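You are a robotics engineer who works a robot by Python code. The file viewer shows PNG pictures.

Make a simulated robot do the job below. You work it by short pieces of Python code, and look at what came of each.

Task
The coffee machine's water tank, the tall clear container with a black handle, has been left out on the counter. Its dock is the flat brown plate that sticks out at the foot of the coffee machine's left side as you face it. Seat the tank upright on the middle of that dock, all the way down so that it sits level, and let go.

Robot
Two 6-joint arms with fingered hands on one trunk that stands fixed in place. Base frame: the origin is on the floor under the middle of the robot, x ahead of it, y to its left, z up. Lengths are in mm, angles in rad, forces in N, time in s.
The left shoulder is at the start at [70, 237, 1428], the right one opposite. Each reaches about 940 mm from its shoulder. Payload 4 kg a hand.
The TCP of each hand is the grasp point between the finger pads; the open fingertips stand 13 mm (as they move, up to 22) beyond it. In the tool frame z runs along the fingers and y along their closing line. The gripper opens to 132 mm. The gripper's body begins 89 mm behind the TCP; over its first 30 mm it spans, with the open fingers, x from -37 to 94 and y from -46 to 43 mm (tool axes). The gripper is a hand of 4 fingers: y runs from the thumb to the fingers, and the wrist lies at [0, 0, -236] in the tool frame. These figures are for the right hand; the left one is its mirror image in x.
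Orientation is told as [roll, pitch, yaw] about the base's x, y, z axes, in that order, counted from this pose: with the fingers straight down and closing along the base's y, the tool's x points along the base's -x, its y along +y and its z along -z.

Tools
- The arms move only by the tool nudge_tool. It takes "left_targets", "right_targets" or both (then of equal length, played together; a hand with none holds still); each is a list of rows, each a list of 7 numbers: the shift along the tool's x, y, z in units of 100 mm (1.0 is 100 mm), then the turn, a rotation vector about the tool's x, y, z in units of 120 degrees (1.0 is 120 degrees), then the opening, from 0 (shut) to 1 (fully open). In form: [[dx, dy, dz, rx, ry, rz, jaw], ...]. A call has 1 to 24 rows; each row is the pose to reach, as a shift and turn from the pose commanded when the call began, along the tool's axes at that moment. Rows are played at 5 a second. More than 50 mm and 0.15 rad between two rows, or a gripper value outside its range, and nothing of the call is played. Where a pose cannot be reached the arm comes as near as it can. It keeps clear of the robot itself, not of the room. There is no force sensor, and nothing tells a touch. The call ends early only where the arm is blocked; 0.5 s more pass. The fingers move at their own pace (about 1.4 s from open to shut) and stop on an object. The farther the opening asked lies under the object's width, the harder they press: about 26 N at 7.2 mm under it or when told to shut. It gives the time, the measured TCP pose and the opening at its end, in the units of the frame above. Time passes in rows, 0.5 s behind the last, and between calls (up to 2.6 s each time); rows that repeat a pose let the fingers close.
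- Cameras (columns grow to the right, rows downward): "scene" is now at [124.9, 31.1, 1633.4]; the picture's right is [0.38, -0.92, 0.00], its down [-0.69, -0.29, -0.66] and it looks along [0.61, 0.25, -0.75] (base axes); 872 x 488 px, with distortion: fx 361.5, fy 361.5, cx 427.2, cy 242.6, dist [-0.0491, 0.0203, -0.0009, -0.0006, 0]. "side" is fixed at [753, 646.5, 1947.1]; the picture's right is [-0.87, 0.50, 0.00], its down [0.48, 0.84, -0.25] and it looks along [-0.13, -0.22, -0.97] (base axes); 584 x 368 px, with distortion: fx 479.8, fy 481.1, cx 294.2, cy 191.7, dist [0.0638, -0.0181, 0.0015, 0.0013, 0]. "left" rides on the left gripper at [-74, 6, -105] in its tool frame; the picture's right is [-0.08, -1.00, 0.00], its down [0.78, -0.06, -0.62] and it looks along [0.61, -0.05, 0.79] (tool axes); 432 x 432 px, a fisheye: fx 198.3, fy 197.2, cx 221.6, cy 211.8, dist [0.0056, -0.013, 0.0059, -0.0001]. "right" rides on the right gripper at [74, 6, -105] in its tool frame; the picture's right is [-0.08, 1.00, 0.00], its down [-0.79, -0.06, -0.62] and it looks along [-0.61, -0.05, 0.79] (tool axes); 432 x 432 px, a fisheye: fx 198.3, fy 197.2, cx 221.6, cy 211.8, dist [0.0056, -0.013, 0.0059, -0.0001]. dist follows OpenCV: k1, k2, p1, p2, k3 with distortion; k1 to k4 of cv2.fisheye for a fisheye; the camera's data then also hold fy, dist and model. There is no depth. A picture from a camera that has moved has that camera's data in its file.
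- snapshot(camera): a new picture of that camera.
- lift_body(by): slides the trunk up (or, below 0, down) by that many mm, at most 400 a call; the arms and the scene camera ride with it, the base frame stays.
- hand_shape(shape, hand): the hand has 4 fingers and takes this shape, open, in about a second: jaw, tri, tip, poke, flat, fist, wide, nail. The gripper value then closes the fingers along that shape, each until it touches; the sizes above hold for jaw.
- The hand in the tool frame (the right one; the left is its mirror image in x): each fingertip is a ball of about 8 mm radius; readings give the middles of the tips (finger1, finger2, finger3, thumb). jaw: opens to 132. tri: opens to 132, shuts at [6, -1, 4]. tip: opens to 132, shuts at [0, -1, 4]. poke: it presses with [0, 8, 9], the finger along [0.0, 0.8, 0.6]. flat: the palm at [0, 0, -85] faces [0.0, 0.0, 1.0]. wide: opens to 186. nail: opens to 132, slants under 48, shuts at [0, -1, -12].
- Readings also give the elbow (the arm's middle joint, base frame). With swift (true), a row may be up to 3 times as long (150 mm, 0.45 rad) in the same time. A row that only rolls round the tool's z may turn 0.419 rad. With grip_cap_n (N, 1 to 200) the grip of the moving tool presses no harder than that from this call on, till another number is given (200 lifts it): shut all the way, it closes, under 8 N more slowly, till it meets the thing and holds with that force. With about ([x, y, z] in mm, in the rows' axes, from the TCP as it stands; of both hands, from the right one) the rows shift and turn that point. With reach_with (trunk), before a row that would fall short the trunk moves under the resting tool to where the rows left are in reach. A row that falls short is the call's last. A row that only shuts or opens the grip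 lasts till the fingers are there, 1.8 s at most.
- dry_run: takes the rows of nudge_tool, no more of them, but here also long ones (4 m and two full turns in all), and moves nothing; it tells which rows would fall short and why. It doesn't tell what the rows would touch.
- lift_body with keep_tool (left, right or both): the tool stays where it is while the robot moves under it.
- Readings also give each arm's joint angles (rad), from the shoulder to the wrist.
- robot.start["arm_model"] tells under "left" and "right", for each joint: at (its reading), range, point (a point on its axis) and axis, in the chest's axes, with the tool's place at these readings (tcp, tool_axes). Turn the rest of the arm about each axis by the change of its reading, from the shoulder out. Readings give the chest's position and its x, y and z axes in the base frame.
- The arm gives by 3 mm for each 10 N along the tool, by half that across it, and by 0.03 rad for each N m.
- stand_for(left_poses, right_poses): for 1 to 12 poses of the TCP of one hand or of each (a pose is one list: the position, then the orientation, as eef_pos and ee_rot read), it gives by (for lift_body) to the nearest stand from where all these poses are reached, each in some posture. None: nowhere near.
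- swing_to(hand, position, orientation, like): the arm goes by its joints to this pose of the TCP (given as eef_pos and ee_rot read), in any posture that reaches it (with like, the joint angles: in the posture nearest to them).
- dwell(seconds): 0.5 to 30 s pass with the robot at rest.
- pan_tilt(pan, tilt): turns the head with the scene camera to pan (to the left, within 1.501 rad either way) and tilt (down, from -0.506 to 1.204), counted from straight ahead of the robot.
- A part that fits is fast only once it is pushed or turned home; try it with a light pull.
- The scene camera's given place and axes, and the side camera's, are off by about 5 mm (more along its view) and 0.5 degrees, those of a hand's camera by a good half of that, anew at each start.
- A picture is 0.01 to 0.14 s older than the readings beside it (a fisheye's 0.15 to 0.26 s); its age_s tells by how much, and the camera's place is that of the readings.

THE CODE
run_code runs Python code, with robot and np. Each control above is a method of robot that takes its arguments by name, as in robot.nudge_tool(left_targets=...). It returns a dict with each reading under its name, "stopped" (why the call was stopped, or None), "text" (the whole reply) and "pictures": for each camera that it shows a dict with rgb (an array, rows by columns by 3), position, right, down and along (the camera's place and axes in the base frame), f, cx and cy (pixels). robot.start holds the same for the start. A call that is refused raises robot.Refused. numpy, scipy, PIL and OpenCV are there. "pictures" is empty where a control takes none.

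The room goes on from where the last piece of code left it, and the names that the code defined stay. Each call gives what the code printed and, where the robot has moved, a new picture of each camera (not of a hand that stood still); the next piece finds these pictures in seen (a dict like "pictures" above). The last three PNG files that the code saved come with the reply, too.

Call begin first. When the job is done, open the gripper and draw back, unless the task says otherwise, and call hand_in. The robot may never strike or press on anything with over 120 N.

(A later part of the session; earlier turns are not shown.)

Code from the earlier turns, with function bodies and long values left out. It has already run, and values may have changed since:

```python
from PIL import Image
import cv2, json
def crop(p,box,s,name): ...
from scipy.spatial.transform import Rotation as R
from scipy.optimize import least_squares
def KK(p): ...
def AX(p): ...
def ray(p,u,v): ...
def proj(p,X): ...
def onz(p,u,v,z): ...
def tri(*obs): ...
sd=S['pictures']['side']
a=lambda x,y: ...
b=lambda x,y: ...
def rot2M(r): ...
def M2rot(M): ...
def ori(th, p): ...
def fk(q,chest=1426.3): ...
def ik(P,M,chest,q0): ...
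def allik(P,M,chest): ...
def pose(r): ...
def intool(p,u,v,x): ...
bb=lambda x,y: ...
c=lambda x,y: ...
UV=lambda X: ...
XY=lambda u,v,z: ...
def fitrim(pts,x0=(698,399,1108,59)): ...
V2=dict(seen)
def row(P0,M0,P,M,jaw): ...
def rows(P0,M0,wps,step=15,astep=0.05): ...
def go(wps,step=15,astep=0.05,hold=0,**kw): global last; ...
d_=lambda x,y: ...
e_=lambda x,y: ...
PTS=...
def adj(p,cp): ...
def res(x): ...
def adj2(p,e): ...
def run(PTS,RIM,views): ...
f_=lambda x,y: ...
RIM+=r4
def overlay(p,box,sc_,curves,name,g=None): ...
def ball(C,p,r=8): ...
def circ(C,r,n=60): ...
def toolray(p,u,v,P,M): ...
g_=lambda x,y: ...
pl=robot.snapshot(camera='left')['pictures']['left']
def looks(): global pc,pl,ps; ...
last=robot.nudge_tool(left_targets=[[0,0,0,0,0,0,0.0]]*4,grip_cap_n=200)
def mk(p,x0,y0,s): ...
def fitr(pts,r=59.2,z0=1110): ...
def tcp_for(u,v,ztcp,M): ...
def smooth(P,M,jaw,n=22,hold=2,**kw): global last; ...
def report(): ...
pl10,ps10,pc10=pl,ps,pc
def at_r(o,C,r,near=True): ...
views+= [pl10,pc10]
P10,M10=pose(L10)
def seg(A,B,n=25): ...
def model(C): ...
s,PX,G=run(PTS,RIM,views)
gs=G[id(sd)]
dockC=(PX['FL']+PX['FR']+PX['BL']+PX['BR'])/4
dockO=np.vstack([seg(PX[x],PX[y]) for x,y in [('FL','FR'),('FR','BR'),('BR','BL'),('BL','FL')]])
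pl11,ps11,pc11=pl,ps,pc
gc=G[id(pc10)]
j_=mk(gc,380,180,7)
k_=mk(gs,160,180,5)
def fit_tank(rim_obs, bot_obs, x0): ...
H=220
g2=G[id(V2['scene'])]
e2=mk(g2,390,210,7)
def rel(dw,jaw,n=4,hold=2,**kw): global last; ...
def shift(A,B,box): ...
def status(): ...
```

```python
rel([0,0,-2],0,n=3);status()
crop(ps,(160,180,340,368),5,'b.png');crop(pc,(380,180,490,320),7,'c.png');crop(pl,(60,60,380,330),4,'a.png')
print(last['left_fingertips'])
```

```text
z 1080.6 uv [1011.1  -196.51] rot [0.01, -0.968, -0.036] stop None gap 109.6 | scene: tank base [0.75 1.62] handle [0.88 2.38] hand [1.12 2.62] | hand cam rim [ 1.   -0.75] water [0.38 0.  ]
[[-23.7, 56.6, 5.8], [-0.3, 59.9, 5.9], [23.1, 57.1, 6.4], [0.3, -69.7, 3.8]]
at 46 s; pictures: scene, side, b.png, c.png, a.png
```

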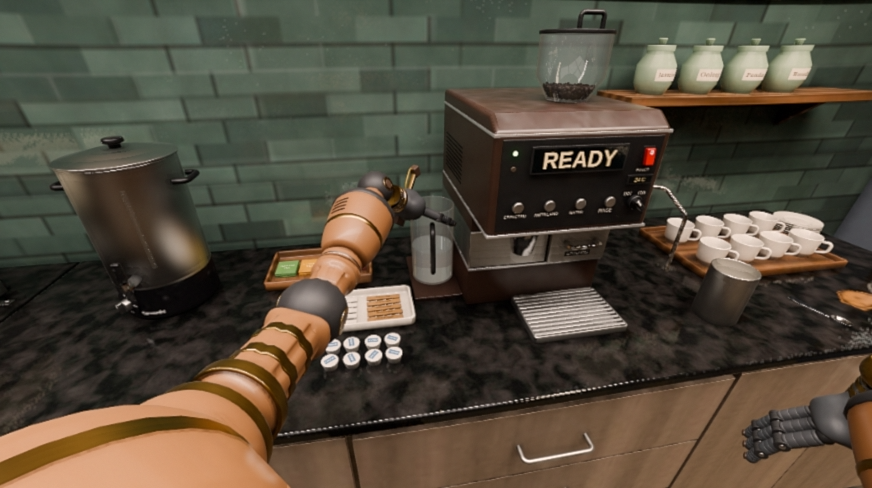

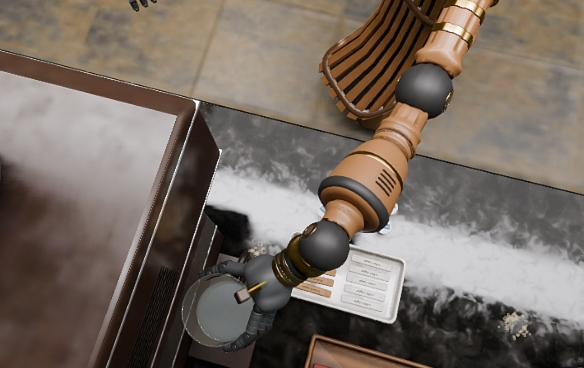

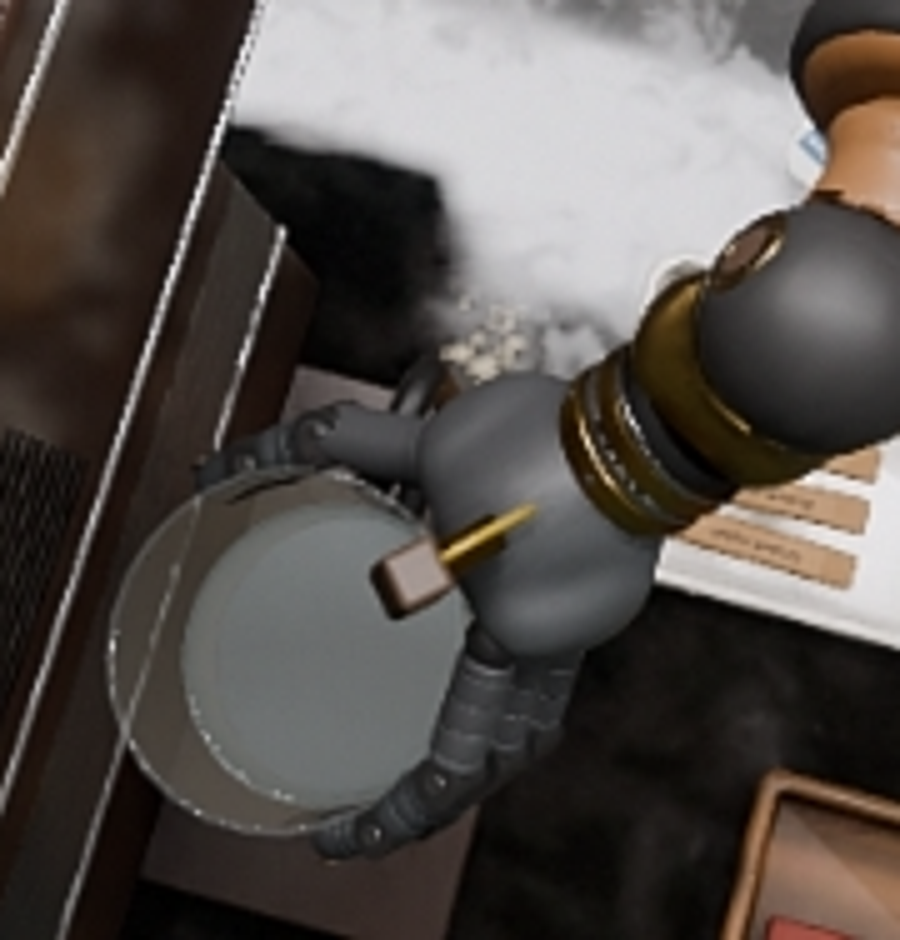

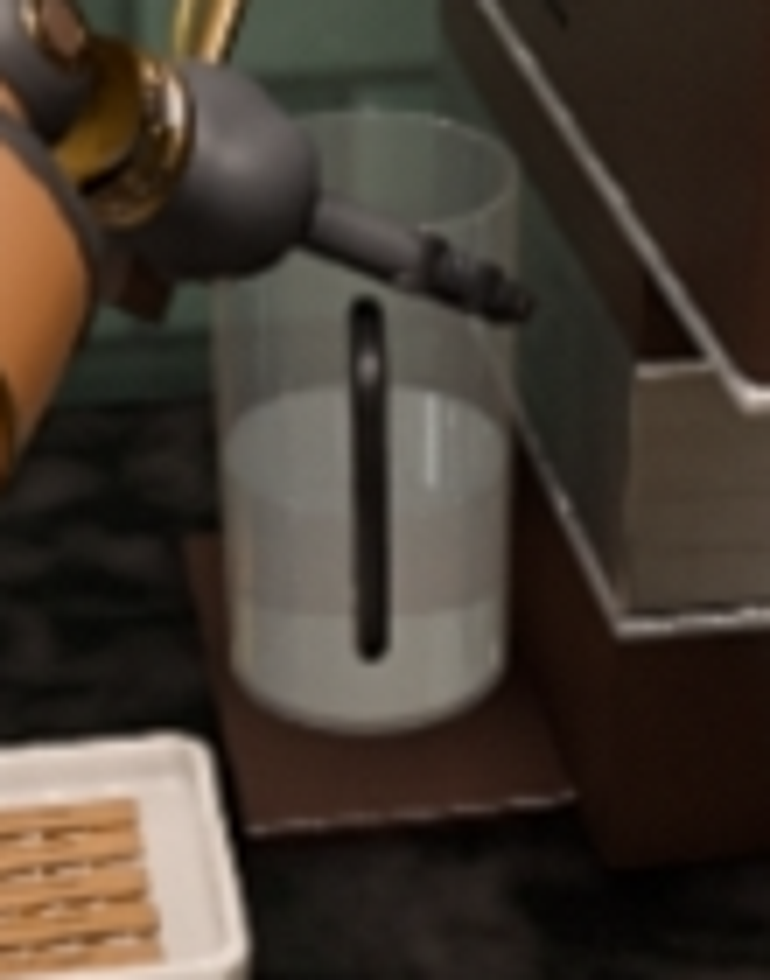

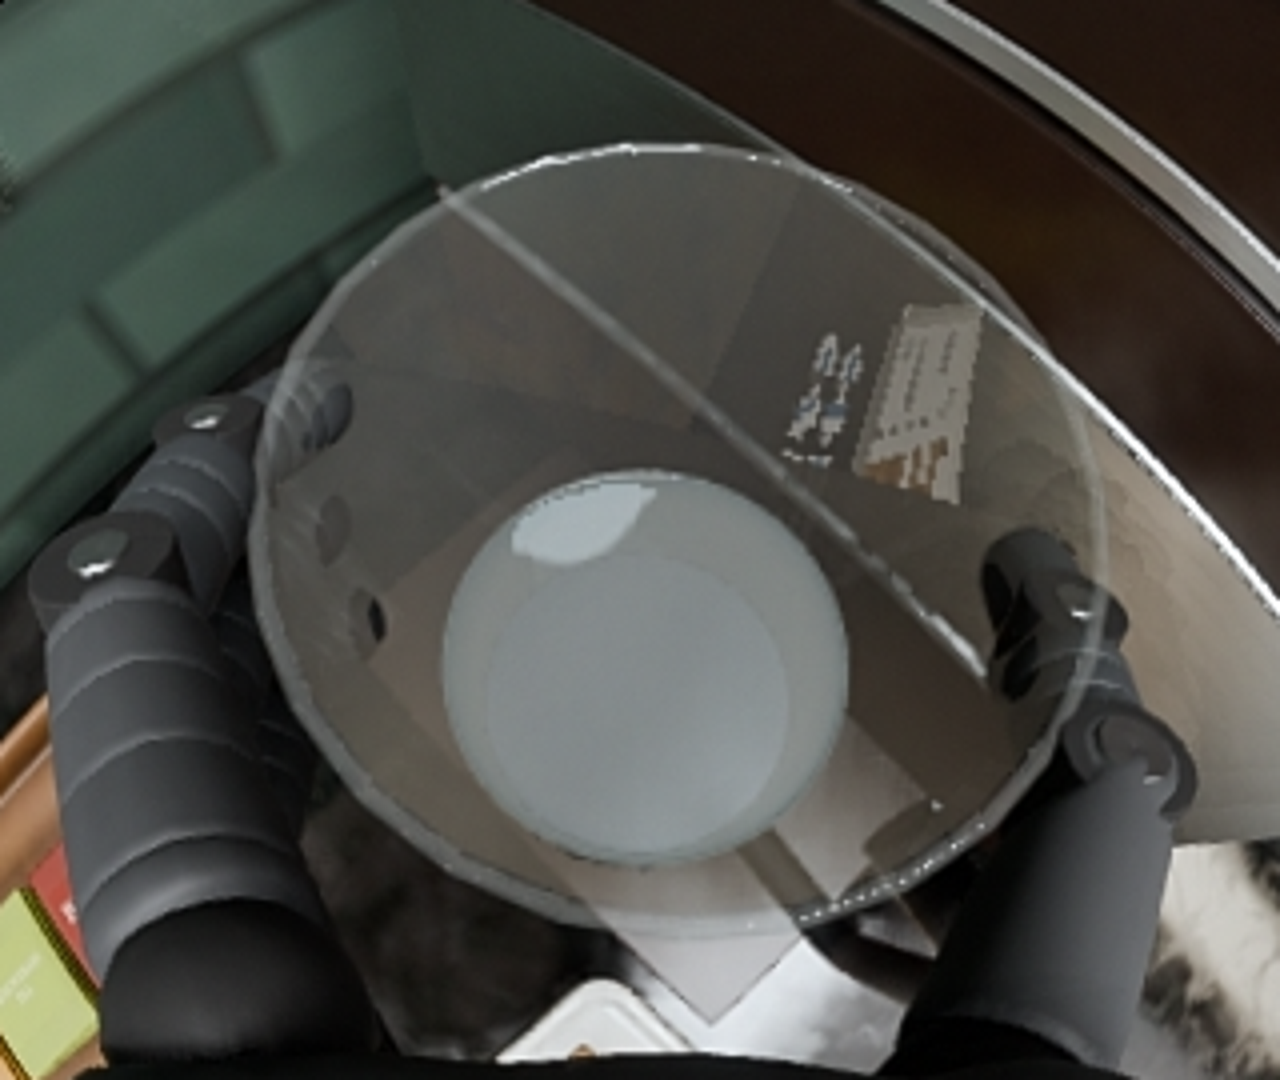

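```python
pl12,ps12,pc12=pl,ps,pc
rel([0,0,2.5],0,n=2,hold=2,grip_cap_n=4);status();print(last['left_fingertips'])
rel([-5,-3,0],1.0,n=1,hold=4);status();print(last['left_fingertips'])
crop(ps,(160,180,340,368),5,'b.png');crop(pc,(380,180,490,320),7,'c.png');crop(pl,(60,60,380,330),4,'a.png')
```

```text
z 1080.7 uv [1011.45 -196.72] rot [0.005, -0.966, -0.032] stop None gap 111.5 | scene: tank base [0.88 1.5 ] handle [1.12 2.25] hand [1.12 2.38] | hand cam rim [-0.38 -0.38] water [ 0.12 -0.12]
[[-22.7, 59.1, 6.2], [0.7, 62.0, 6.5], [22.7, 57.8, 5.4], [-0.2, -71.8, 4.0]]
z 1079.0 uv [1006.43 -195.66] rot [0.003, -0.967, -0.028] stop None gap 132.0 | scene: tank base [0.75 1.75] handle [1.88 3.5 ] hand [0.75 4.38] | hand cam rim [ 0.38 -5.88] water [ 0.88 -3.62]
[[-23.1, 73.8, 5.2], [0.0, 73.9, 5.1], [23.4, 73.8, 4.7], [0.0, -75.9, 2.5]]
at 49 s; pictures: scene, left, side, b.png, c.png, a.png
```

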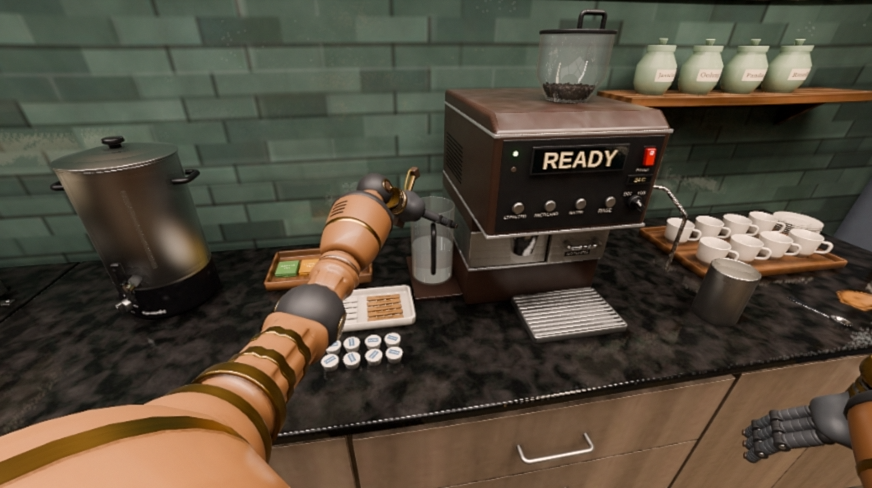

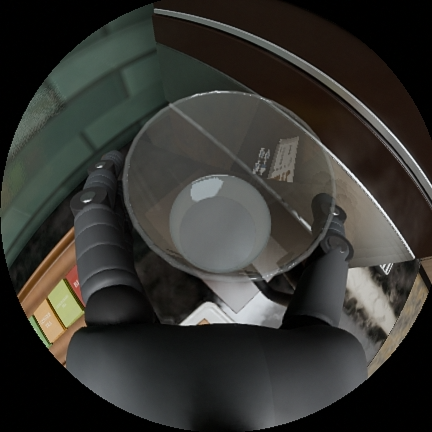

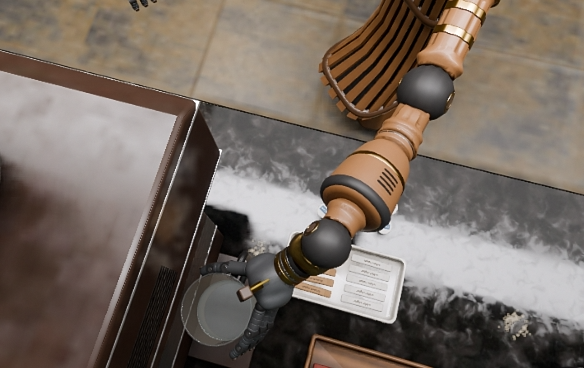

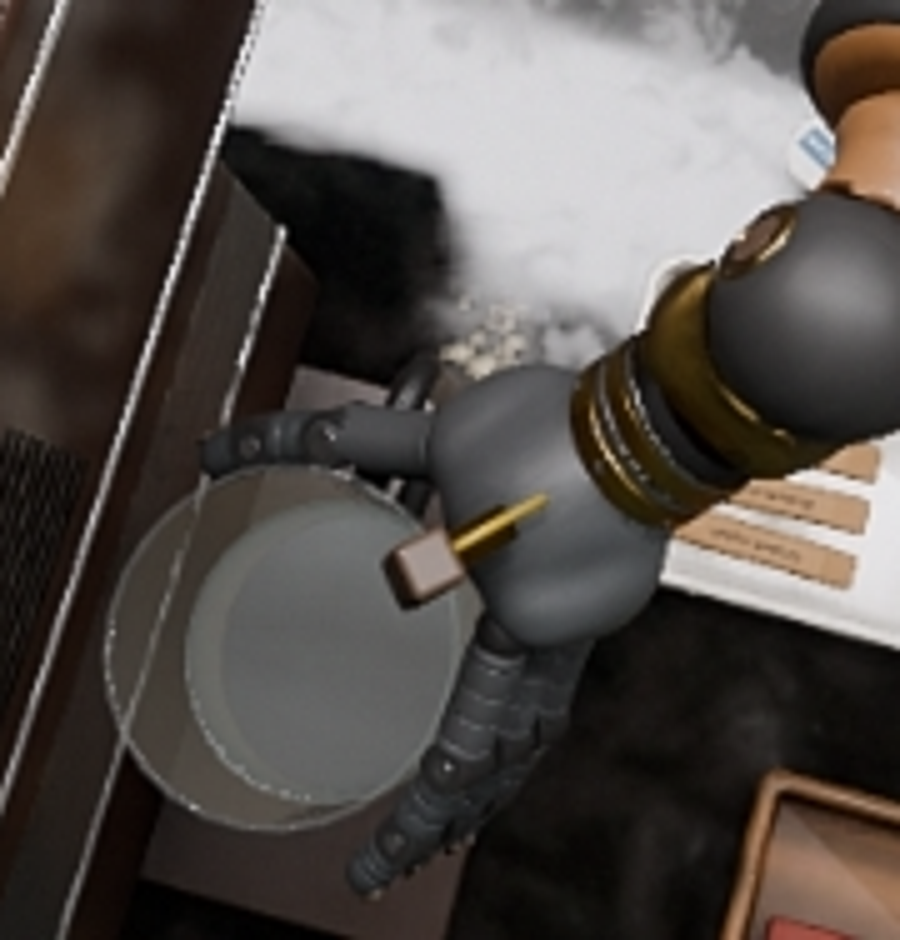

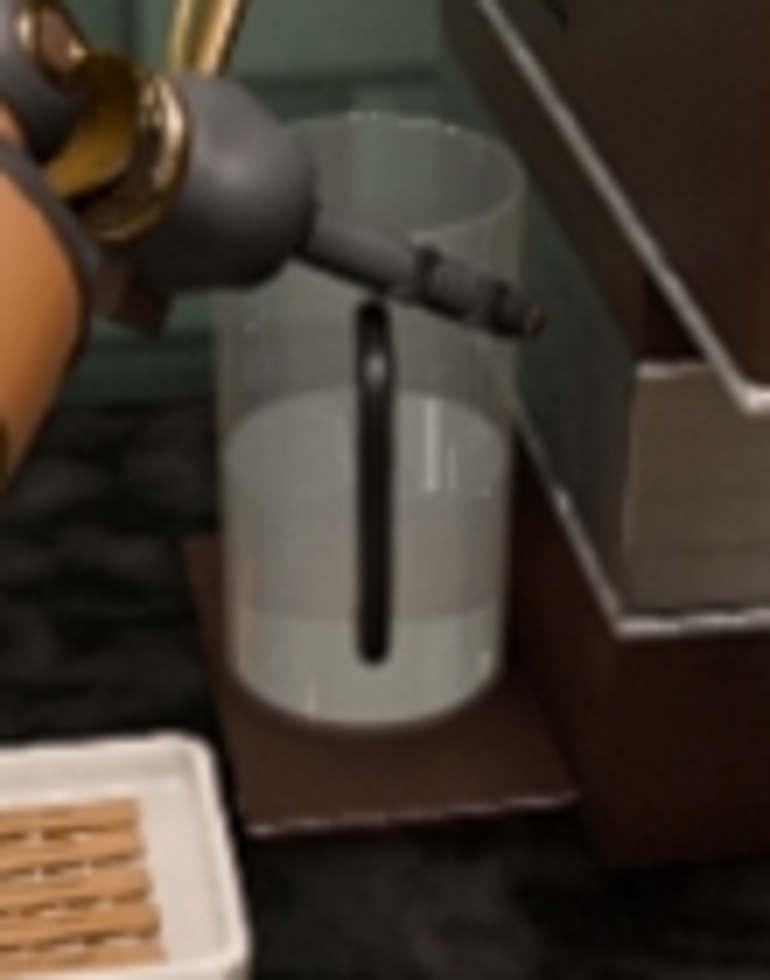

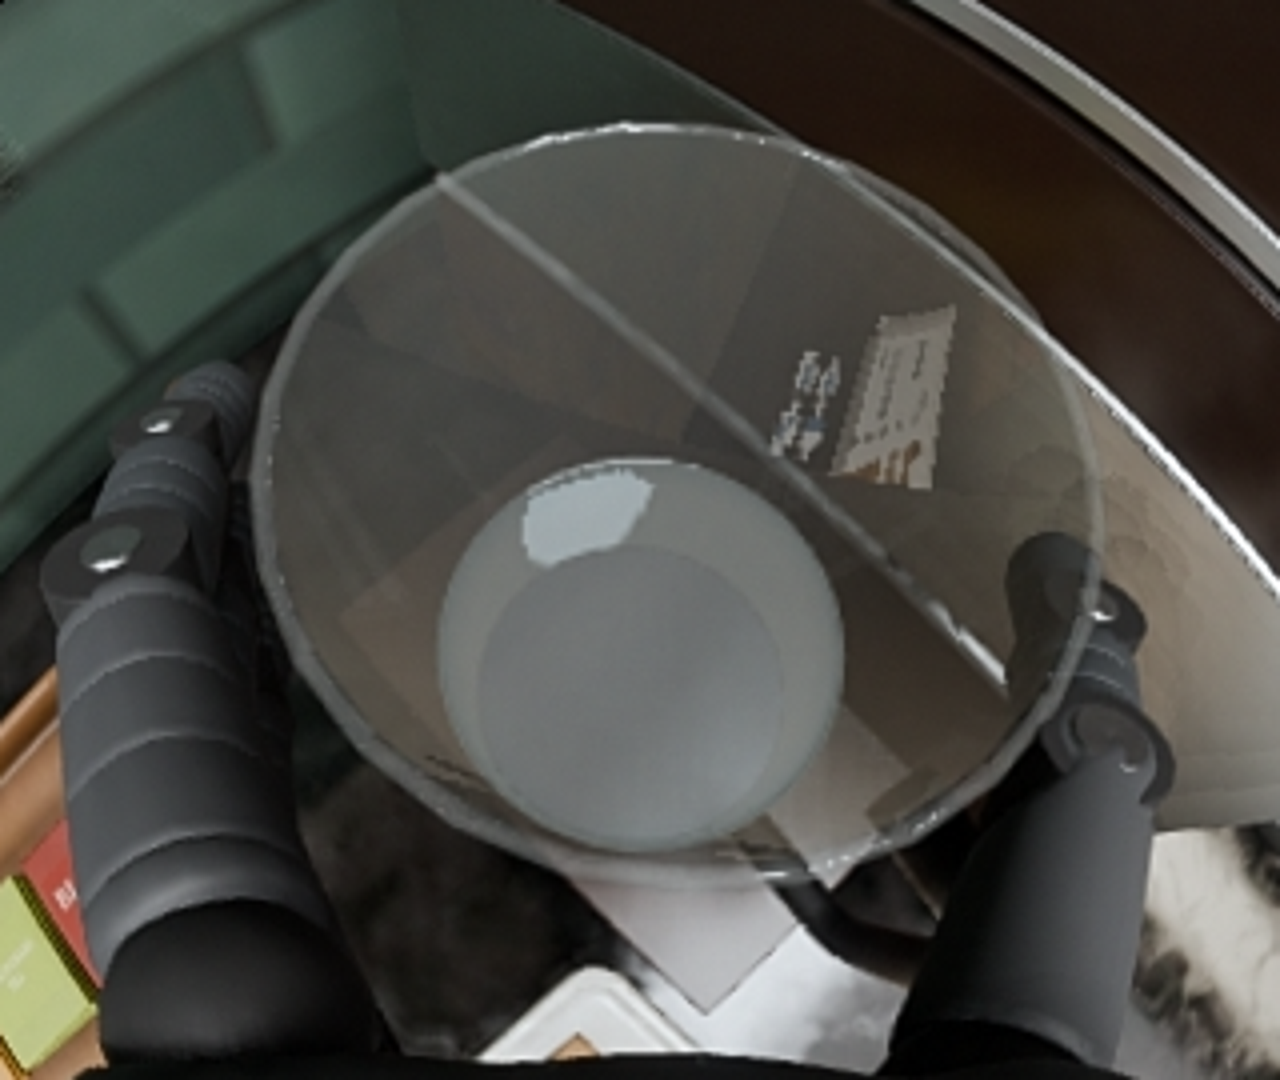

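```python
pl13,ps13,pc13=pl,ps,pc
P,M=pose(last)
go([(P-12*M[:,2]+[0,-1.5,0],M,1),(P-70*M[:,2]+[0,-1.5,8],M,1)],4,0.03,hold=2)
looks();print('tank base',shift(pc13,pc,(412,262,452,286)),'handle',shift(pc13,pc,(427,232,440,276)))
crop(ps,(160,180,340,368),5,'b.png');crop(pc,(380,180,490,320),7,'c.png');crop(pl,(60,60,380,330),4,'a.png')
```

```text
stopped None P [ 791.5  573.5 1124.8] uv [ 965.21 -154.15 1124.8 ] az/pitch/roll [-1.4  34.59  0.1 ] gap 132.0 q [0.915, 0.688, 0.0, 1.11, 0.778, -1.175, 1.236] elbow [310.1, 464.2, 1115.8] chest [1.3, 0.2, 1257.7]
tank base [ 0.   -0.12] handle [0. 0.]
at 54 s; pictures: scene, left, side, b.png, c.png, a.png
```

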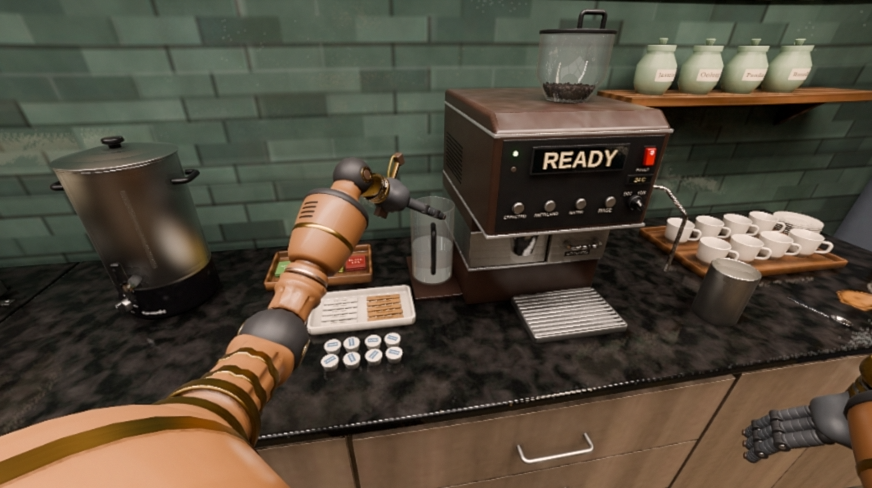

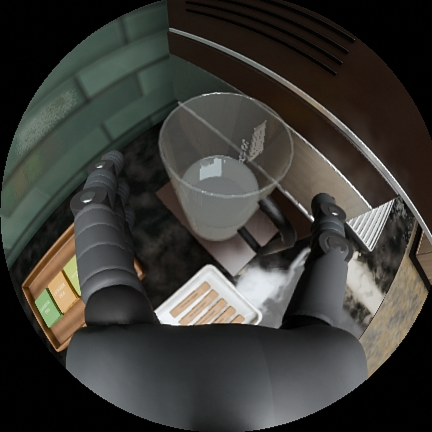

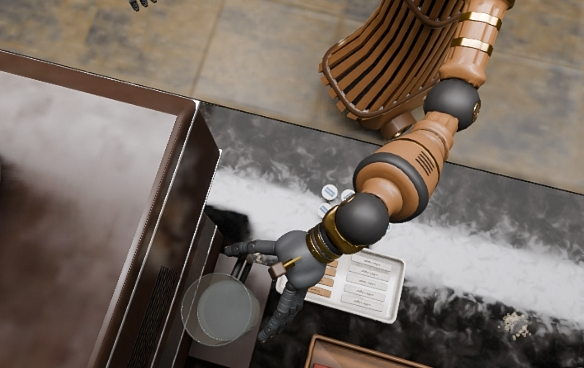

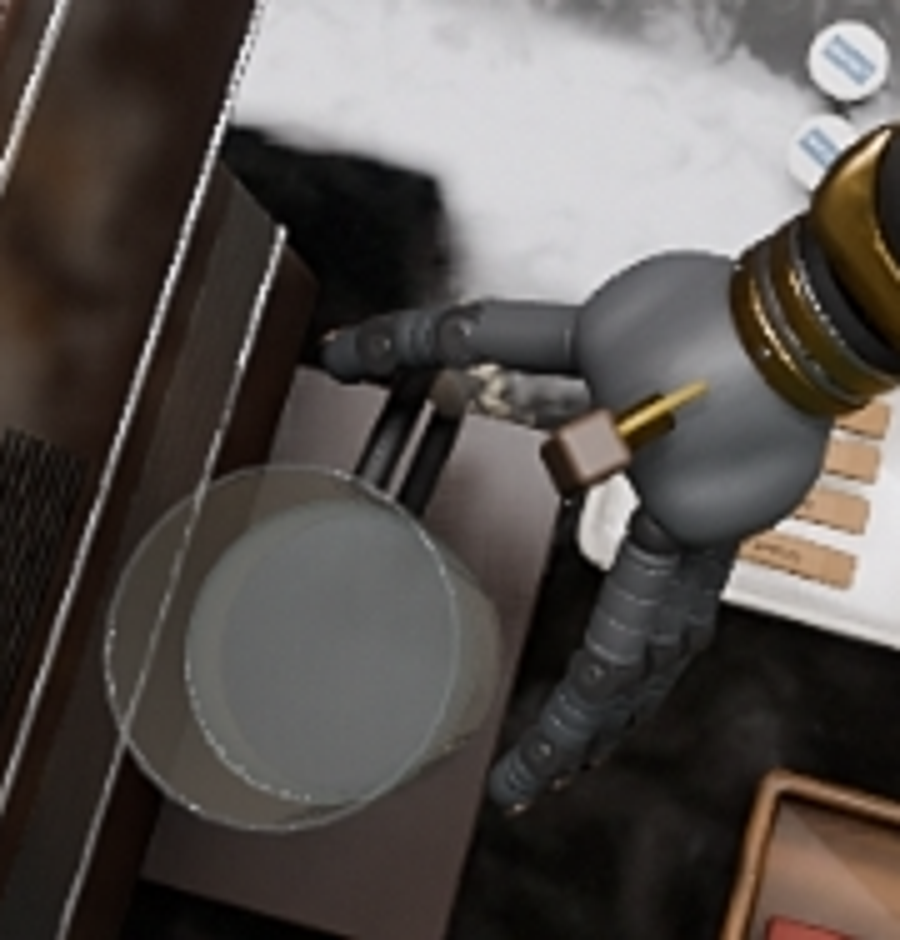

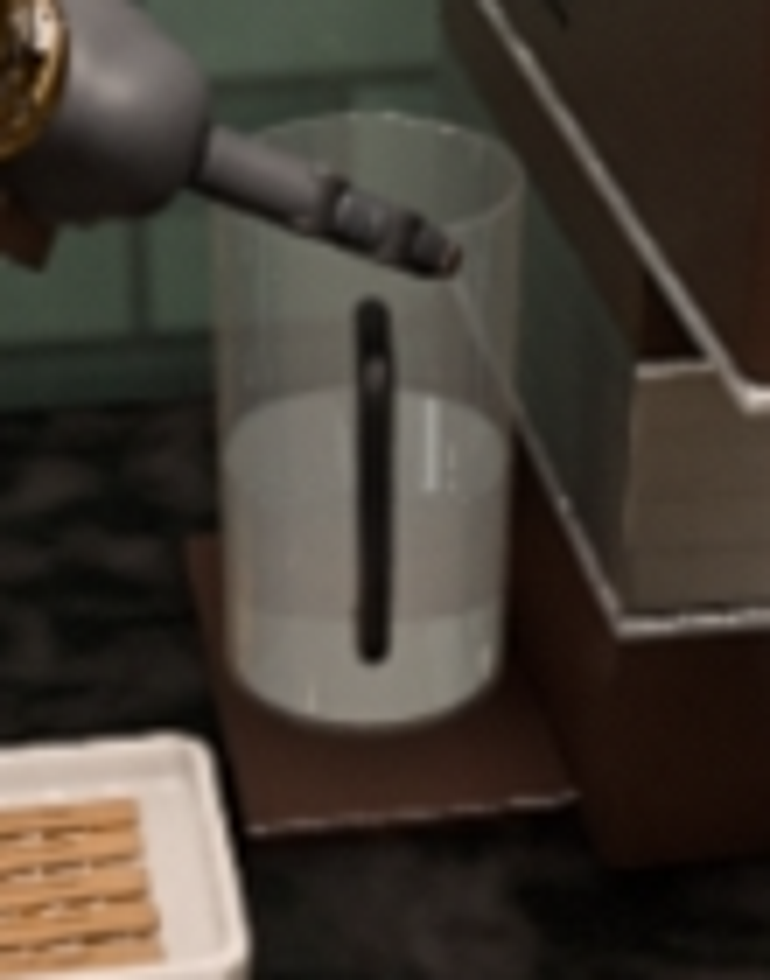

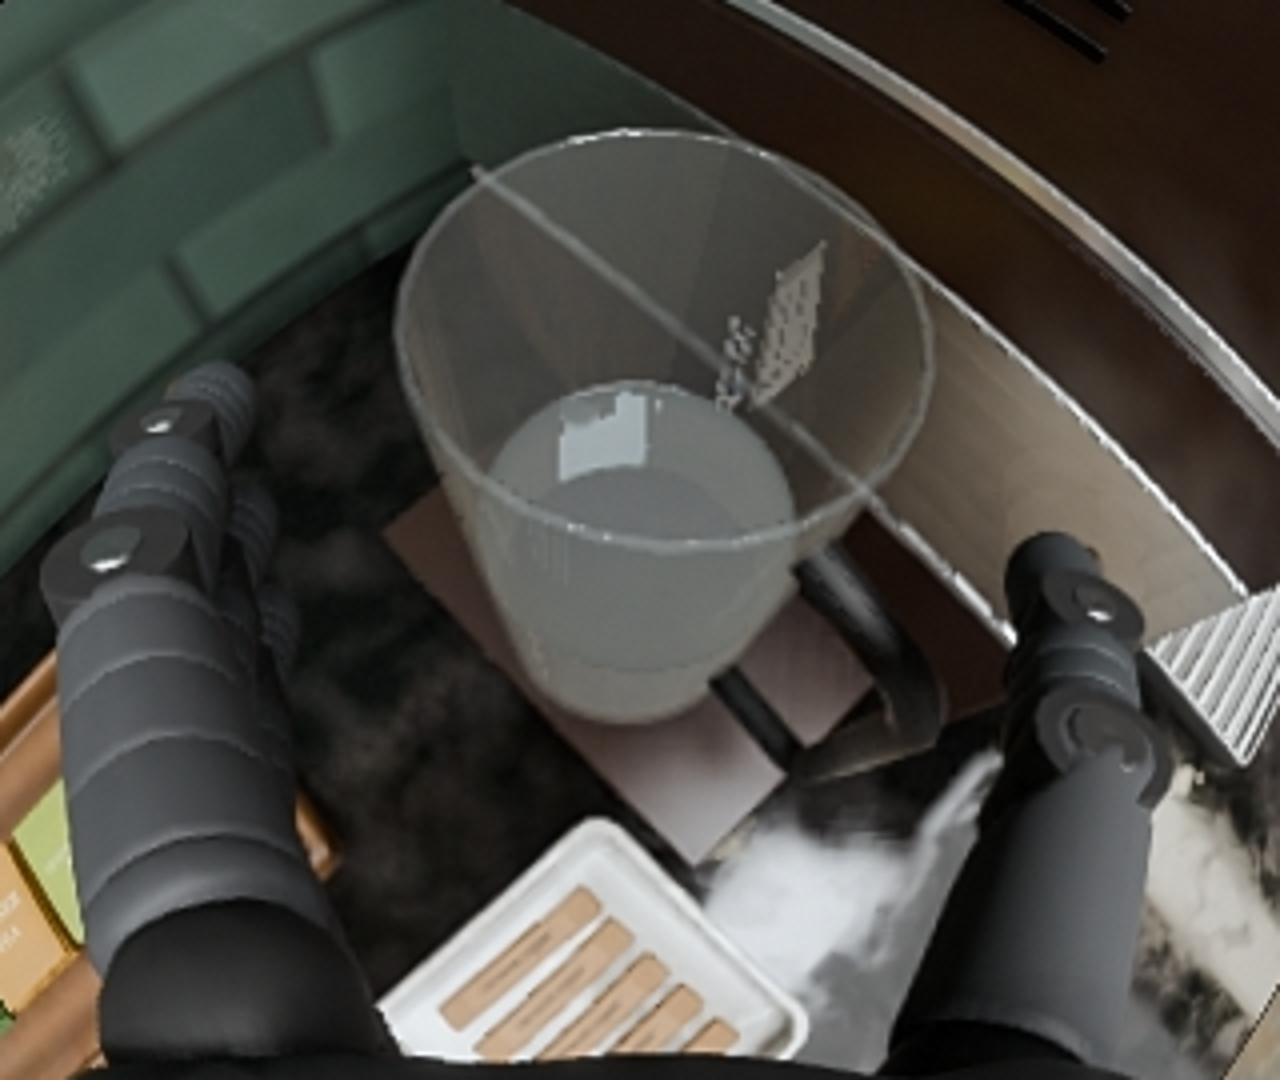

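```python
pl14=pl
smooth([640,480,1200],ori(0,35),1,n=18)
robot.dwell(seconds=2);looks()
print('moved since release',shift(pc13,pc,(412,262,452,286)))
j_=mk(gc,380,180,7);k_=mk(gs,160,180,5)
x=fit_tank([j_(*p) for p in [(320,120),(390,114),(470,130),(524,175),(480,217)]]+[k_(*p) for p in [(106,660),(130,565),(190,497),(275,466),(360,481),(440,560),(458,650),(420,755),(350,812),(270,829),(190,806),(128,745)]],[j_(*p) for p in [(234,685),(275,718),(368,735),(452,718),(500,680)]],[860,570,1110,0,0])
print('dock',UV(dockC))
Cf=x[:3]
overlay(ps,(160,210,320,368),6,[(circ(Cf,59.2),'red'),(circ([*dockC[:2],dockC[2]],59.6),'yellow'),(dockO,'lime')],'b.png',gs)
crop(pc,(380,180,490,320),7,'c.png')
Image.fromarray(np.vstack([sd['rgb'],ps['rgb']])).resize((876,1104),Image.BICUBIC).save('a.png')
```

```text
stopped None P [ 640.7  480.6 1200.6] tank uv [ 794.05 -119.36 1232.57] az/pitch/roll [ 0.21 34.88  0.1 ] gap 132.0 
q [0.539, 1.091, 0.0, 1.911, 0.986, -1.323, 1.881] elbow [180.8, 556.8, 1133.6] chest [0.9, 0.3, 1257.7] 
tips [[-23.1, 73.8, 5.2], [0.0, 73.9, 5.1], [23.4, 73.8, 4.7], [0.2, -75.0, 4.1]]
moved since release [0. 0.]
rim [1012.43 -207.05 1109.74] base [1010.76 -206.82  889.75] tilt deg [-0.27  0.35] rms px 0.14492116898742735
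dock [1013.44 -206.85  886.3 ]
at 60 s; pictures: scene, left, side, b.png, c.png, a.png
```

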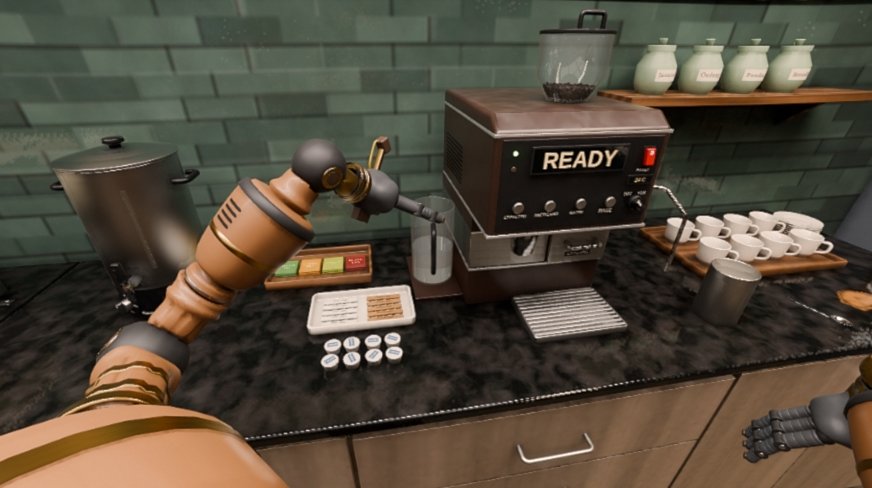

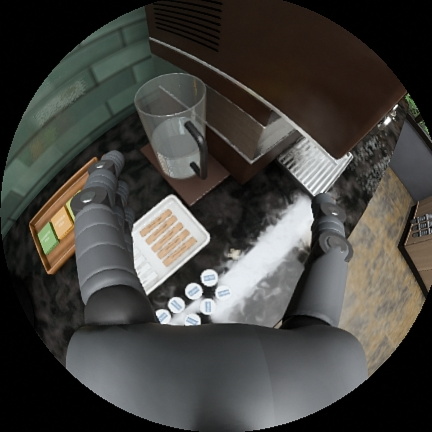

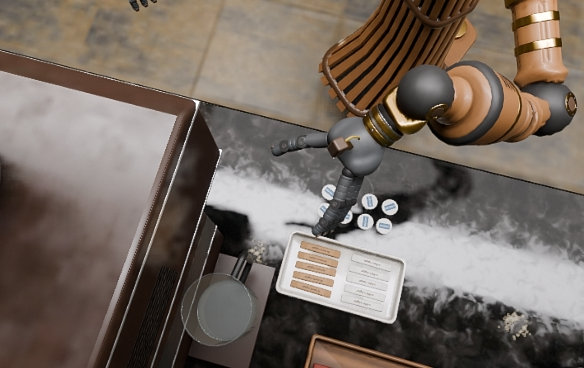

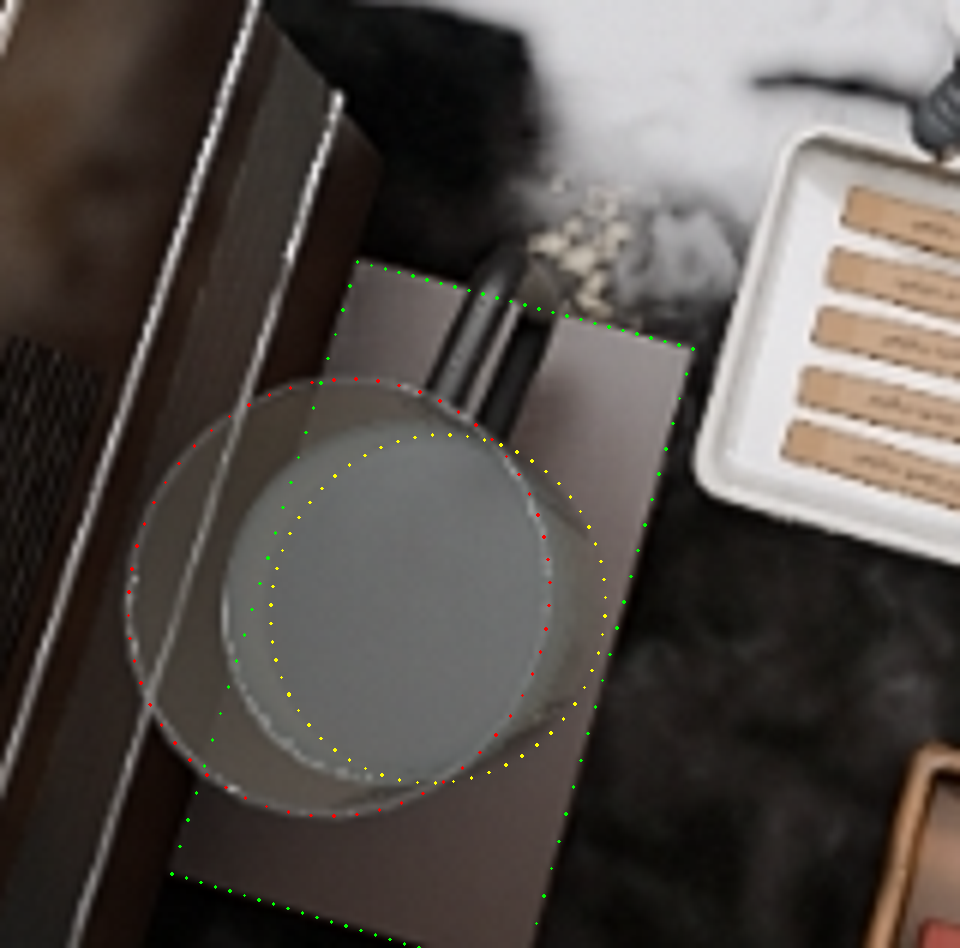

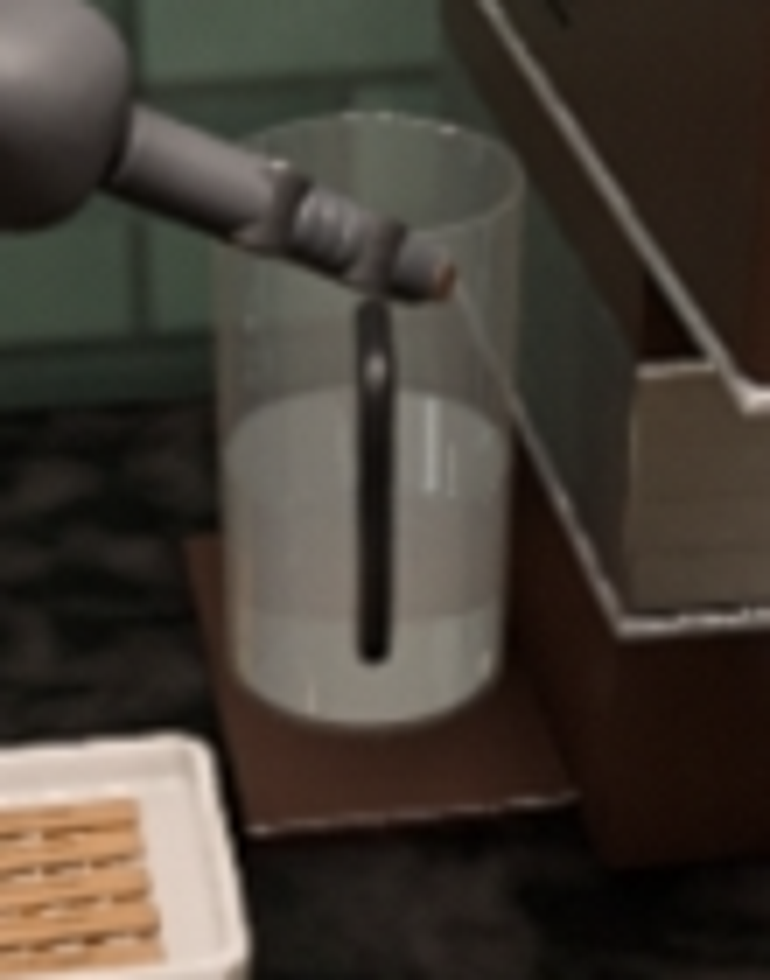

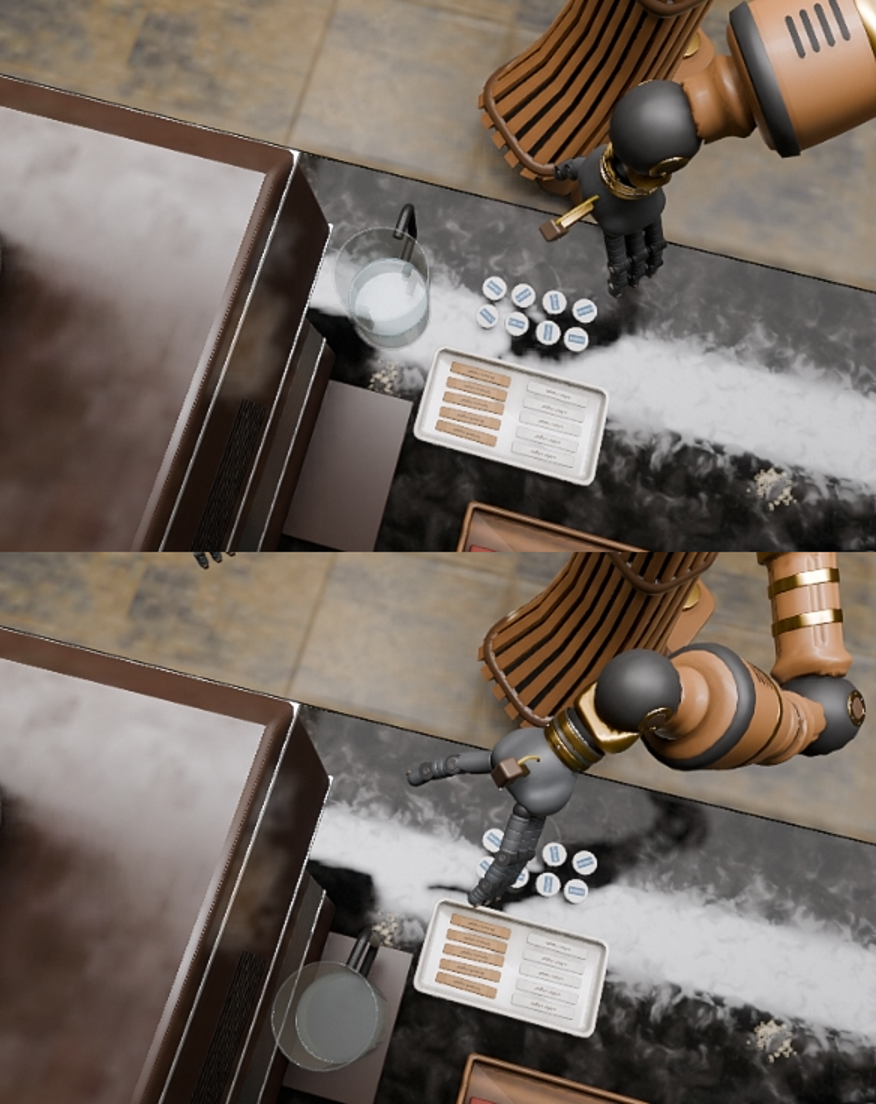

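Request:
hand_in()

```text
Handed in.
```

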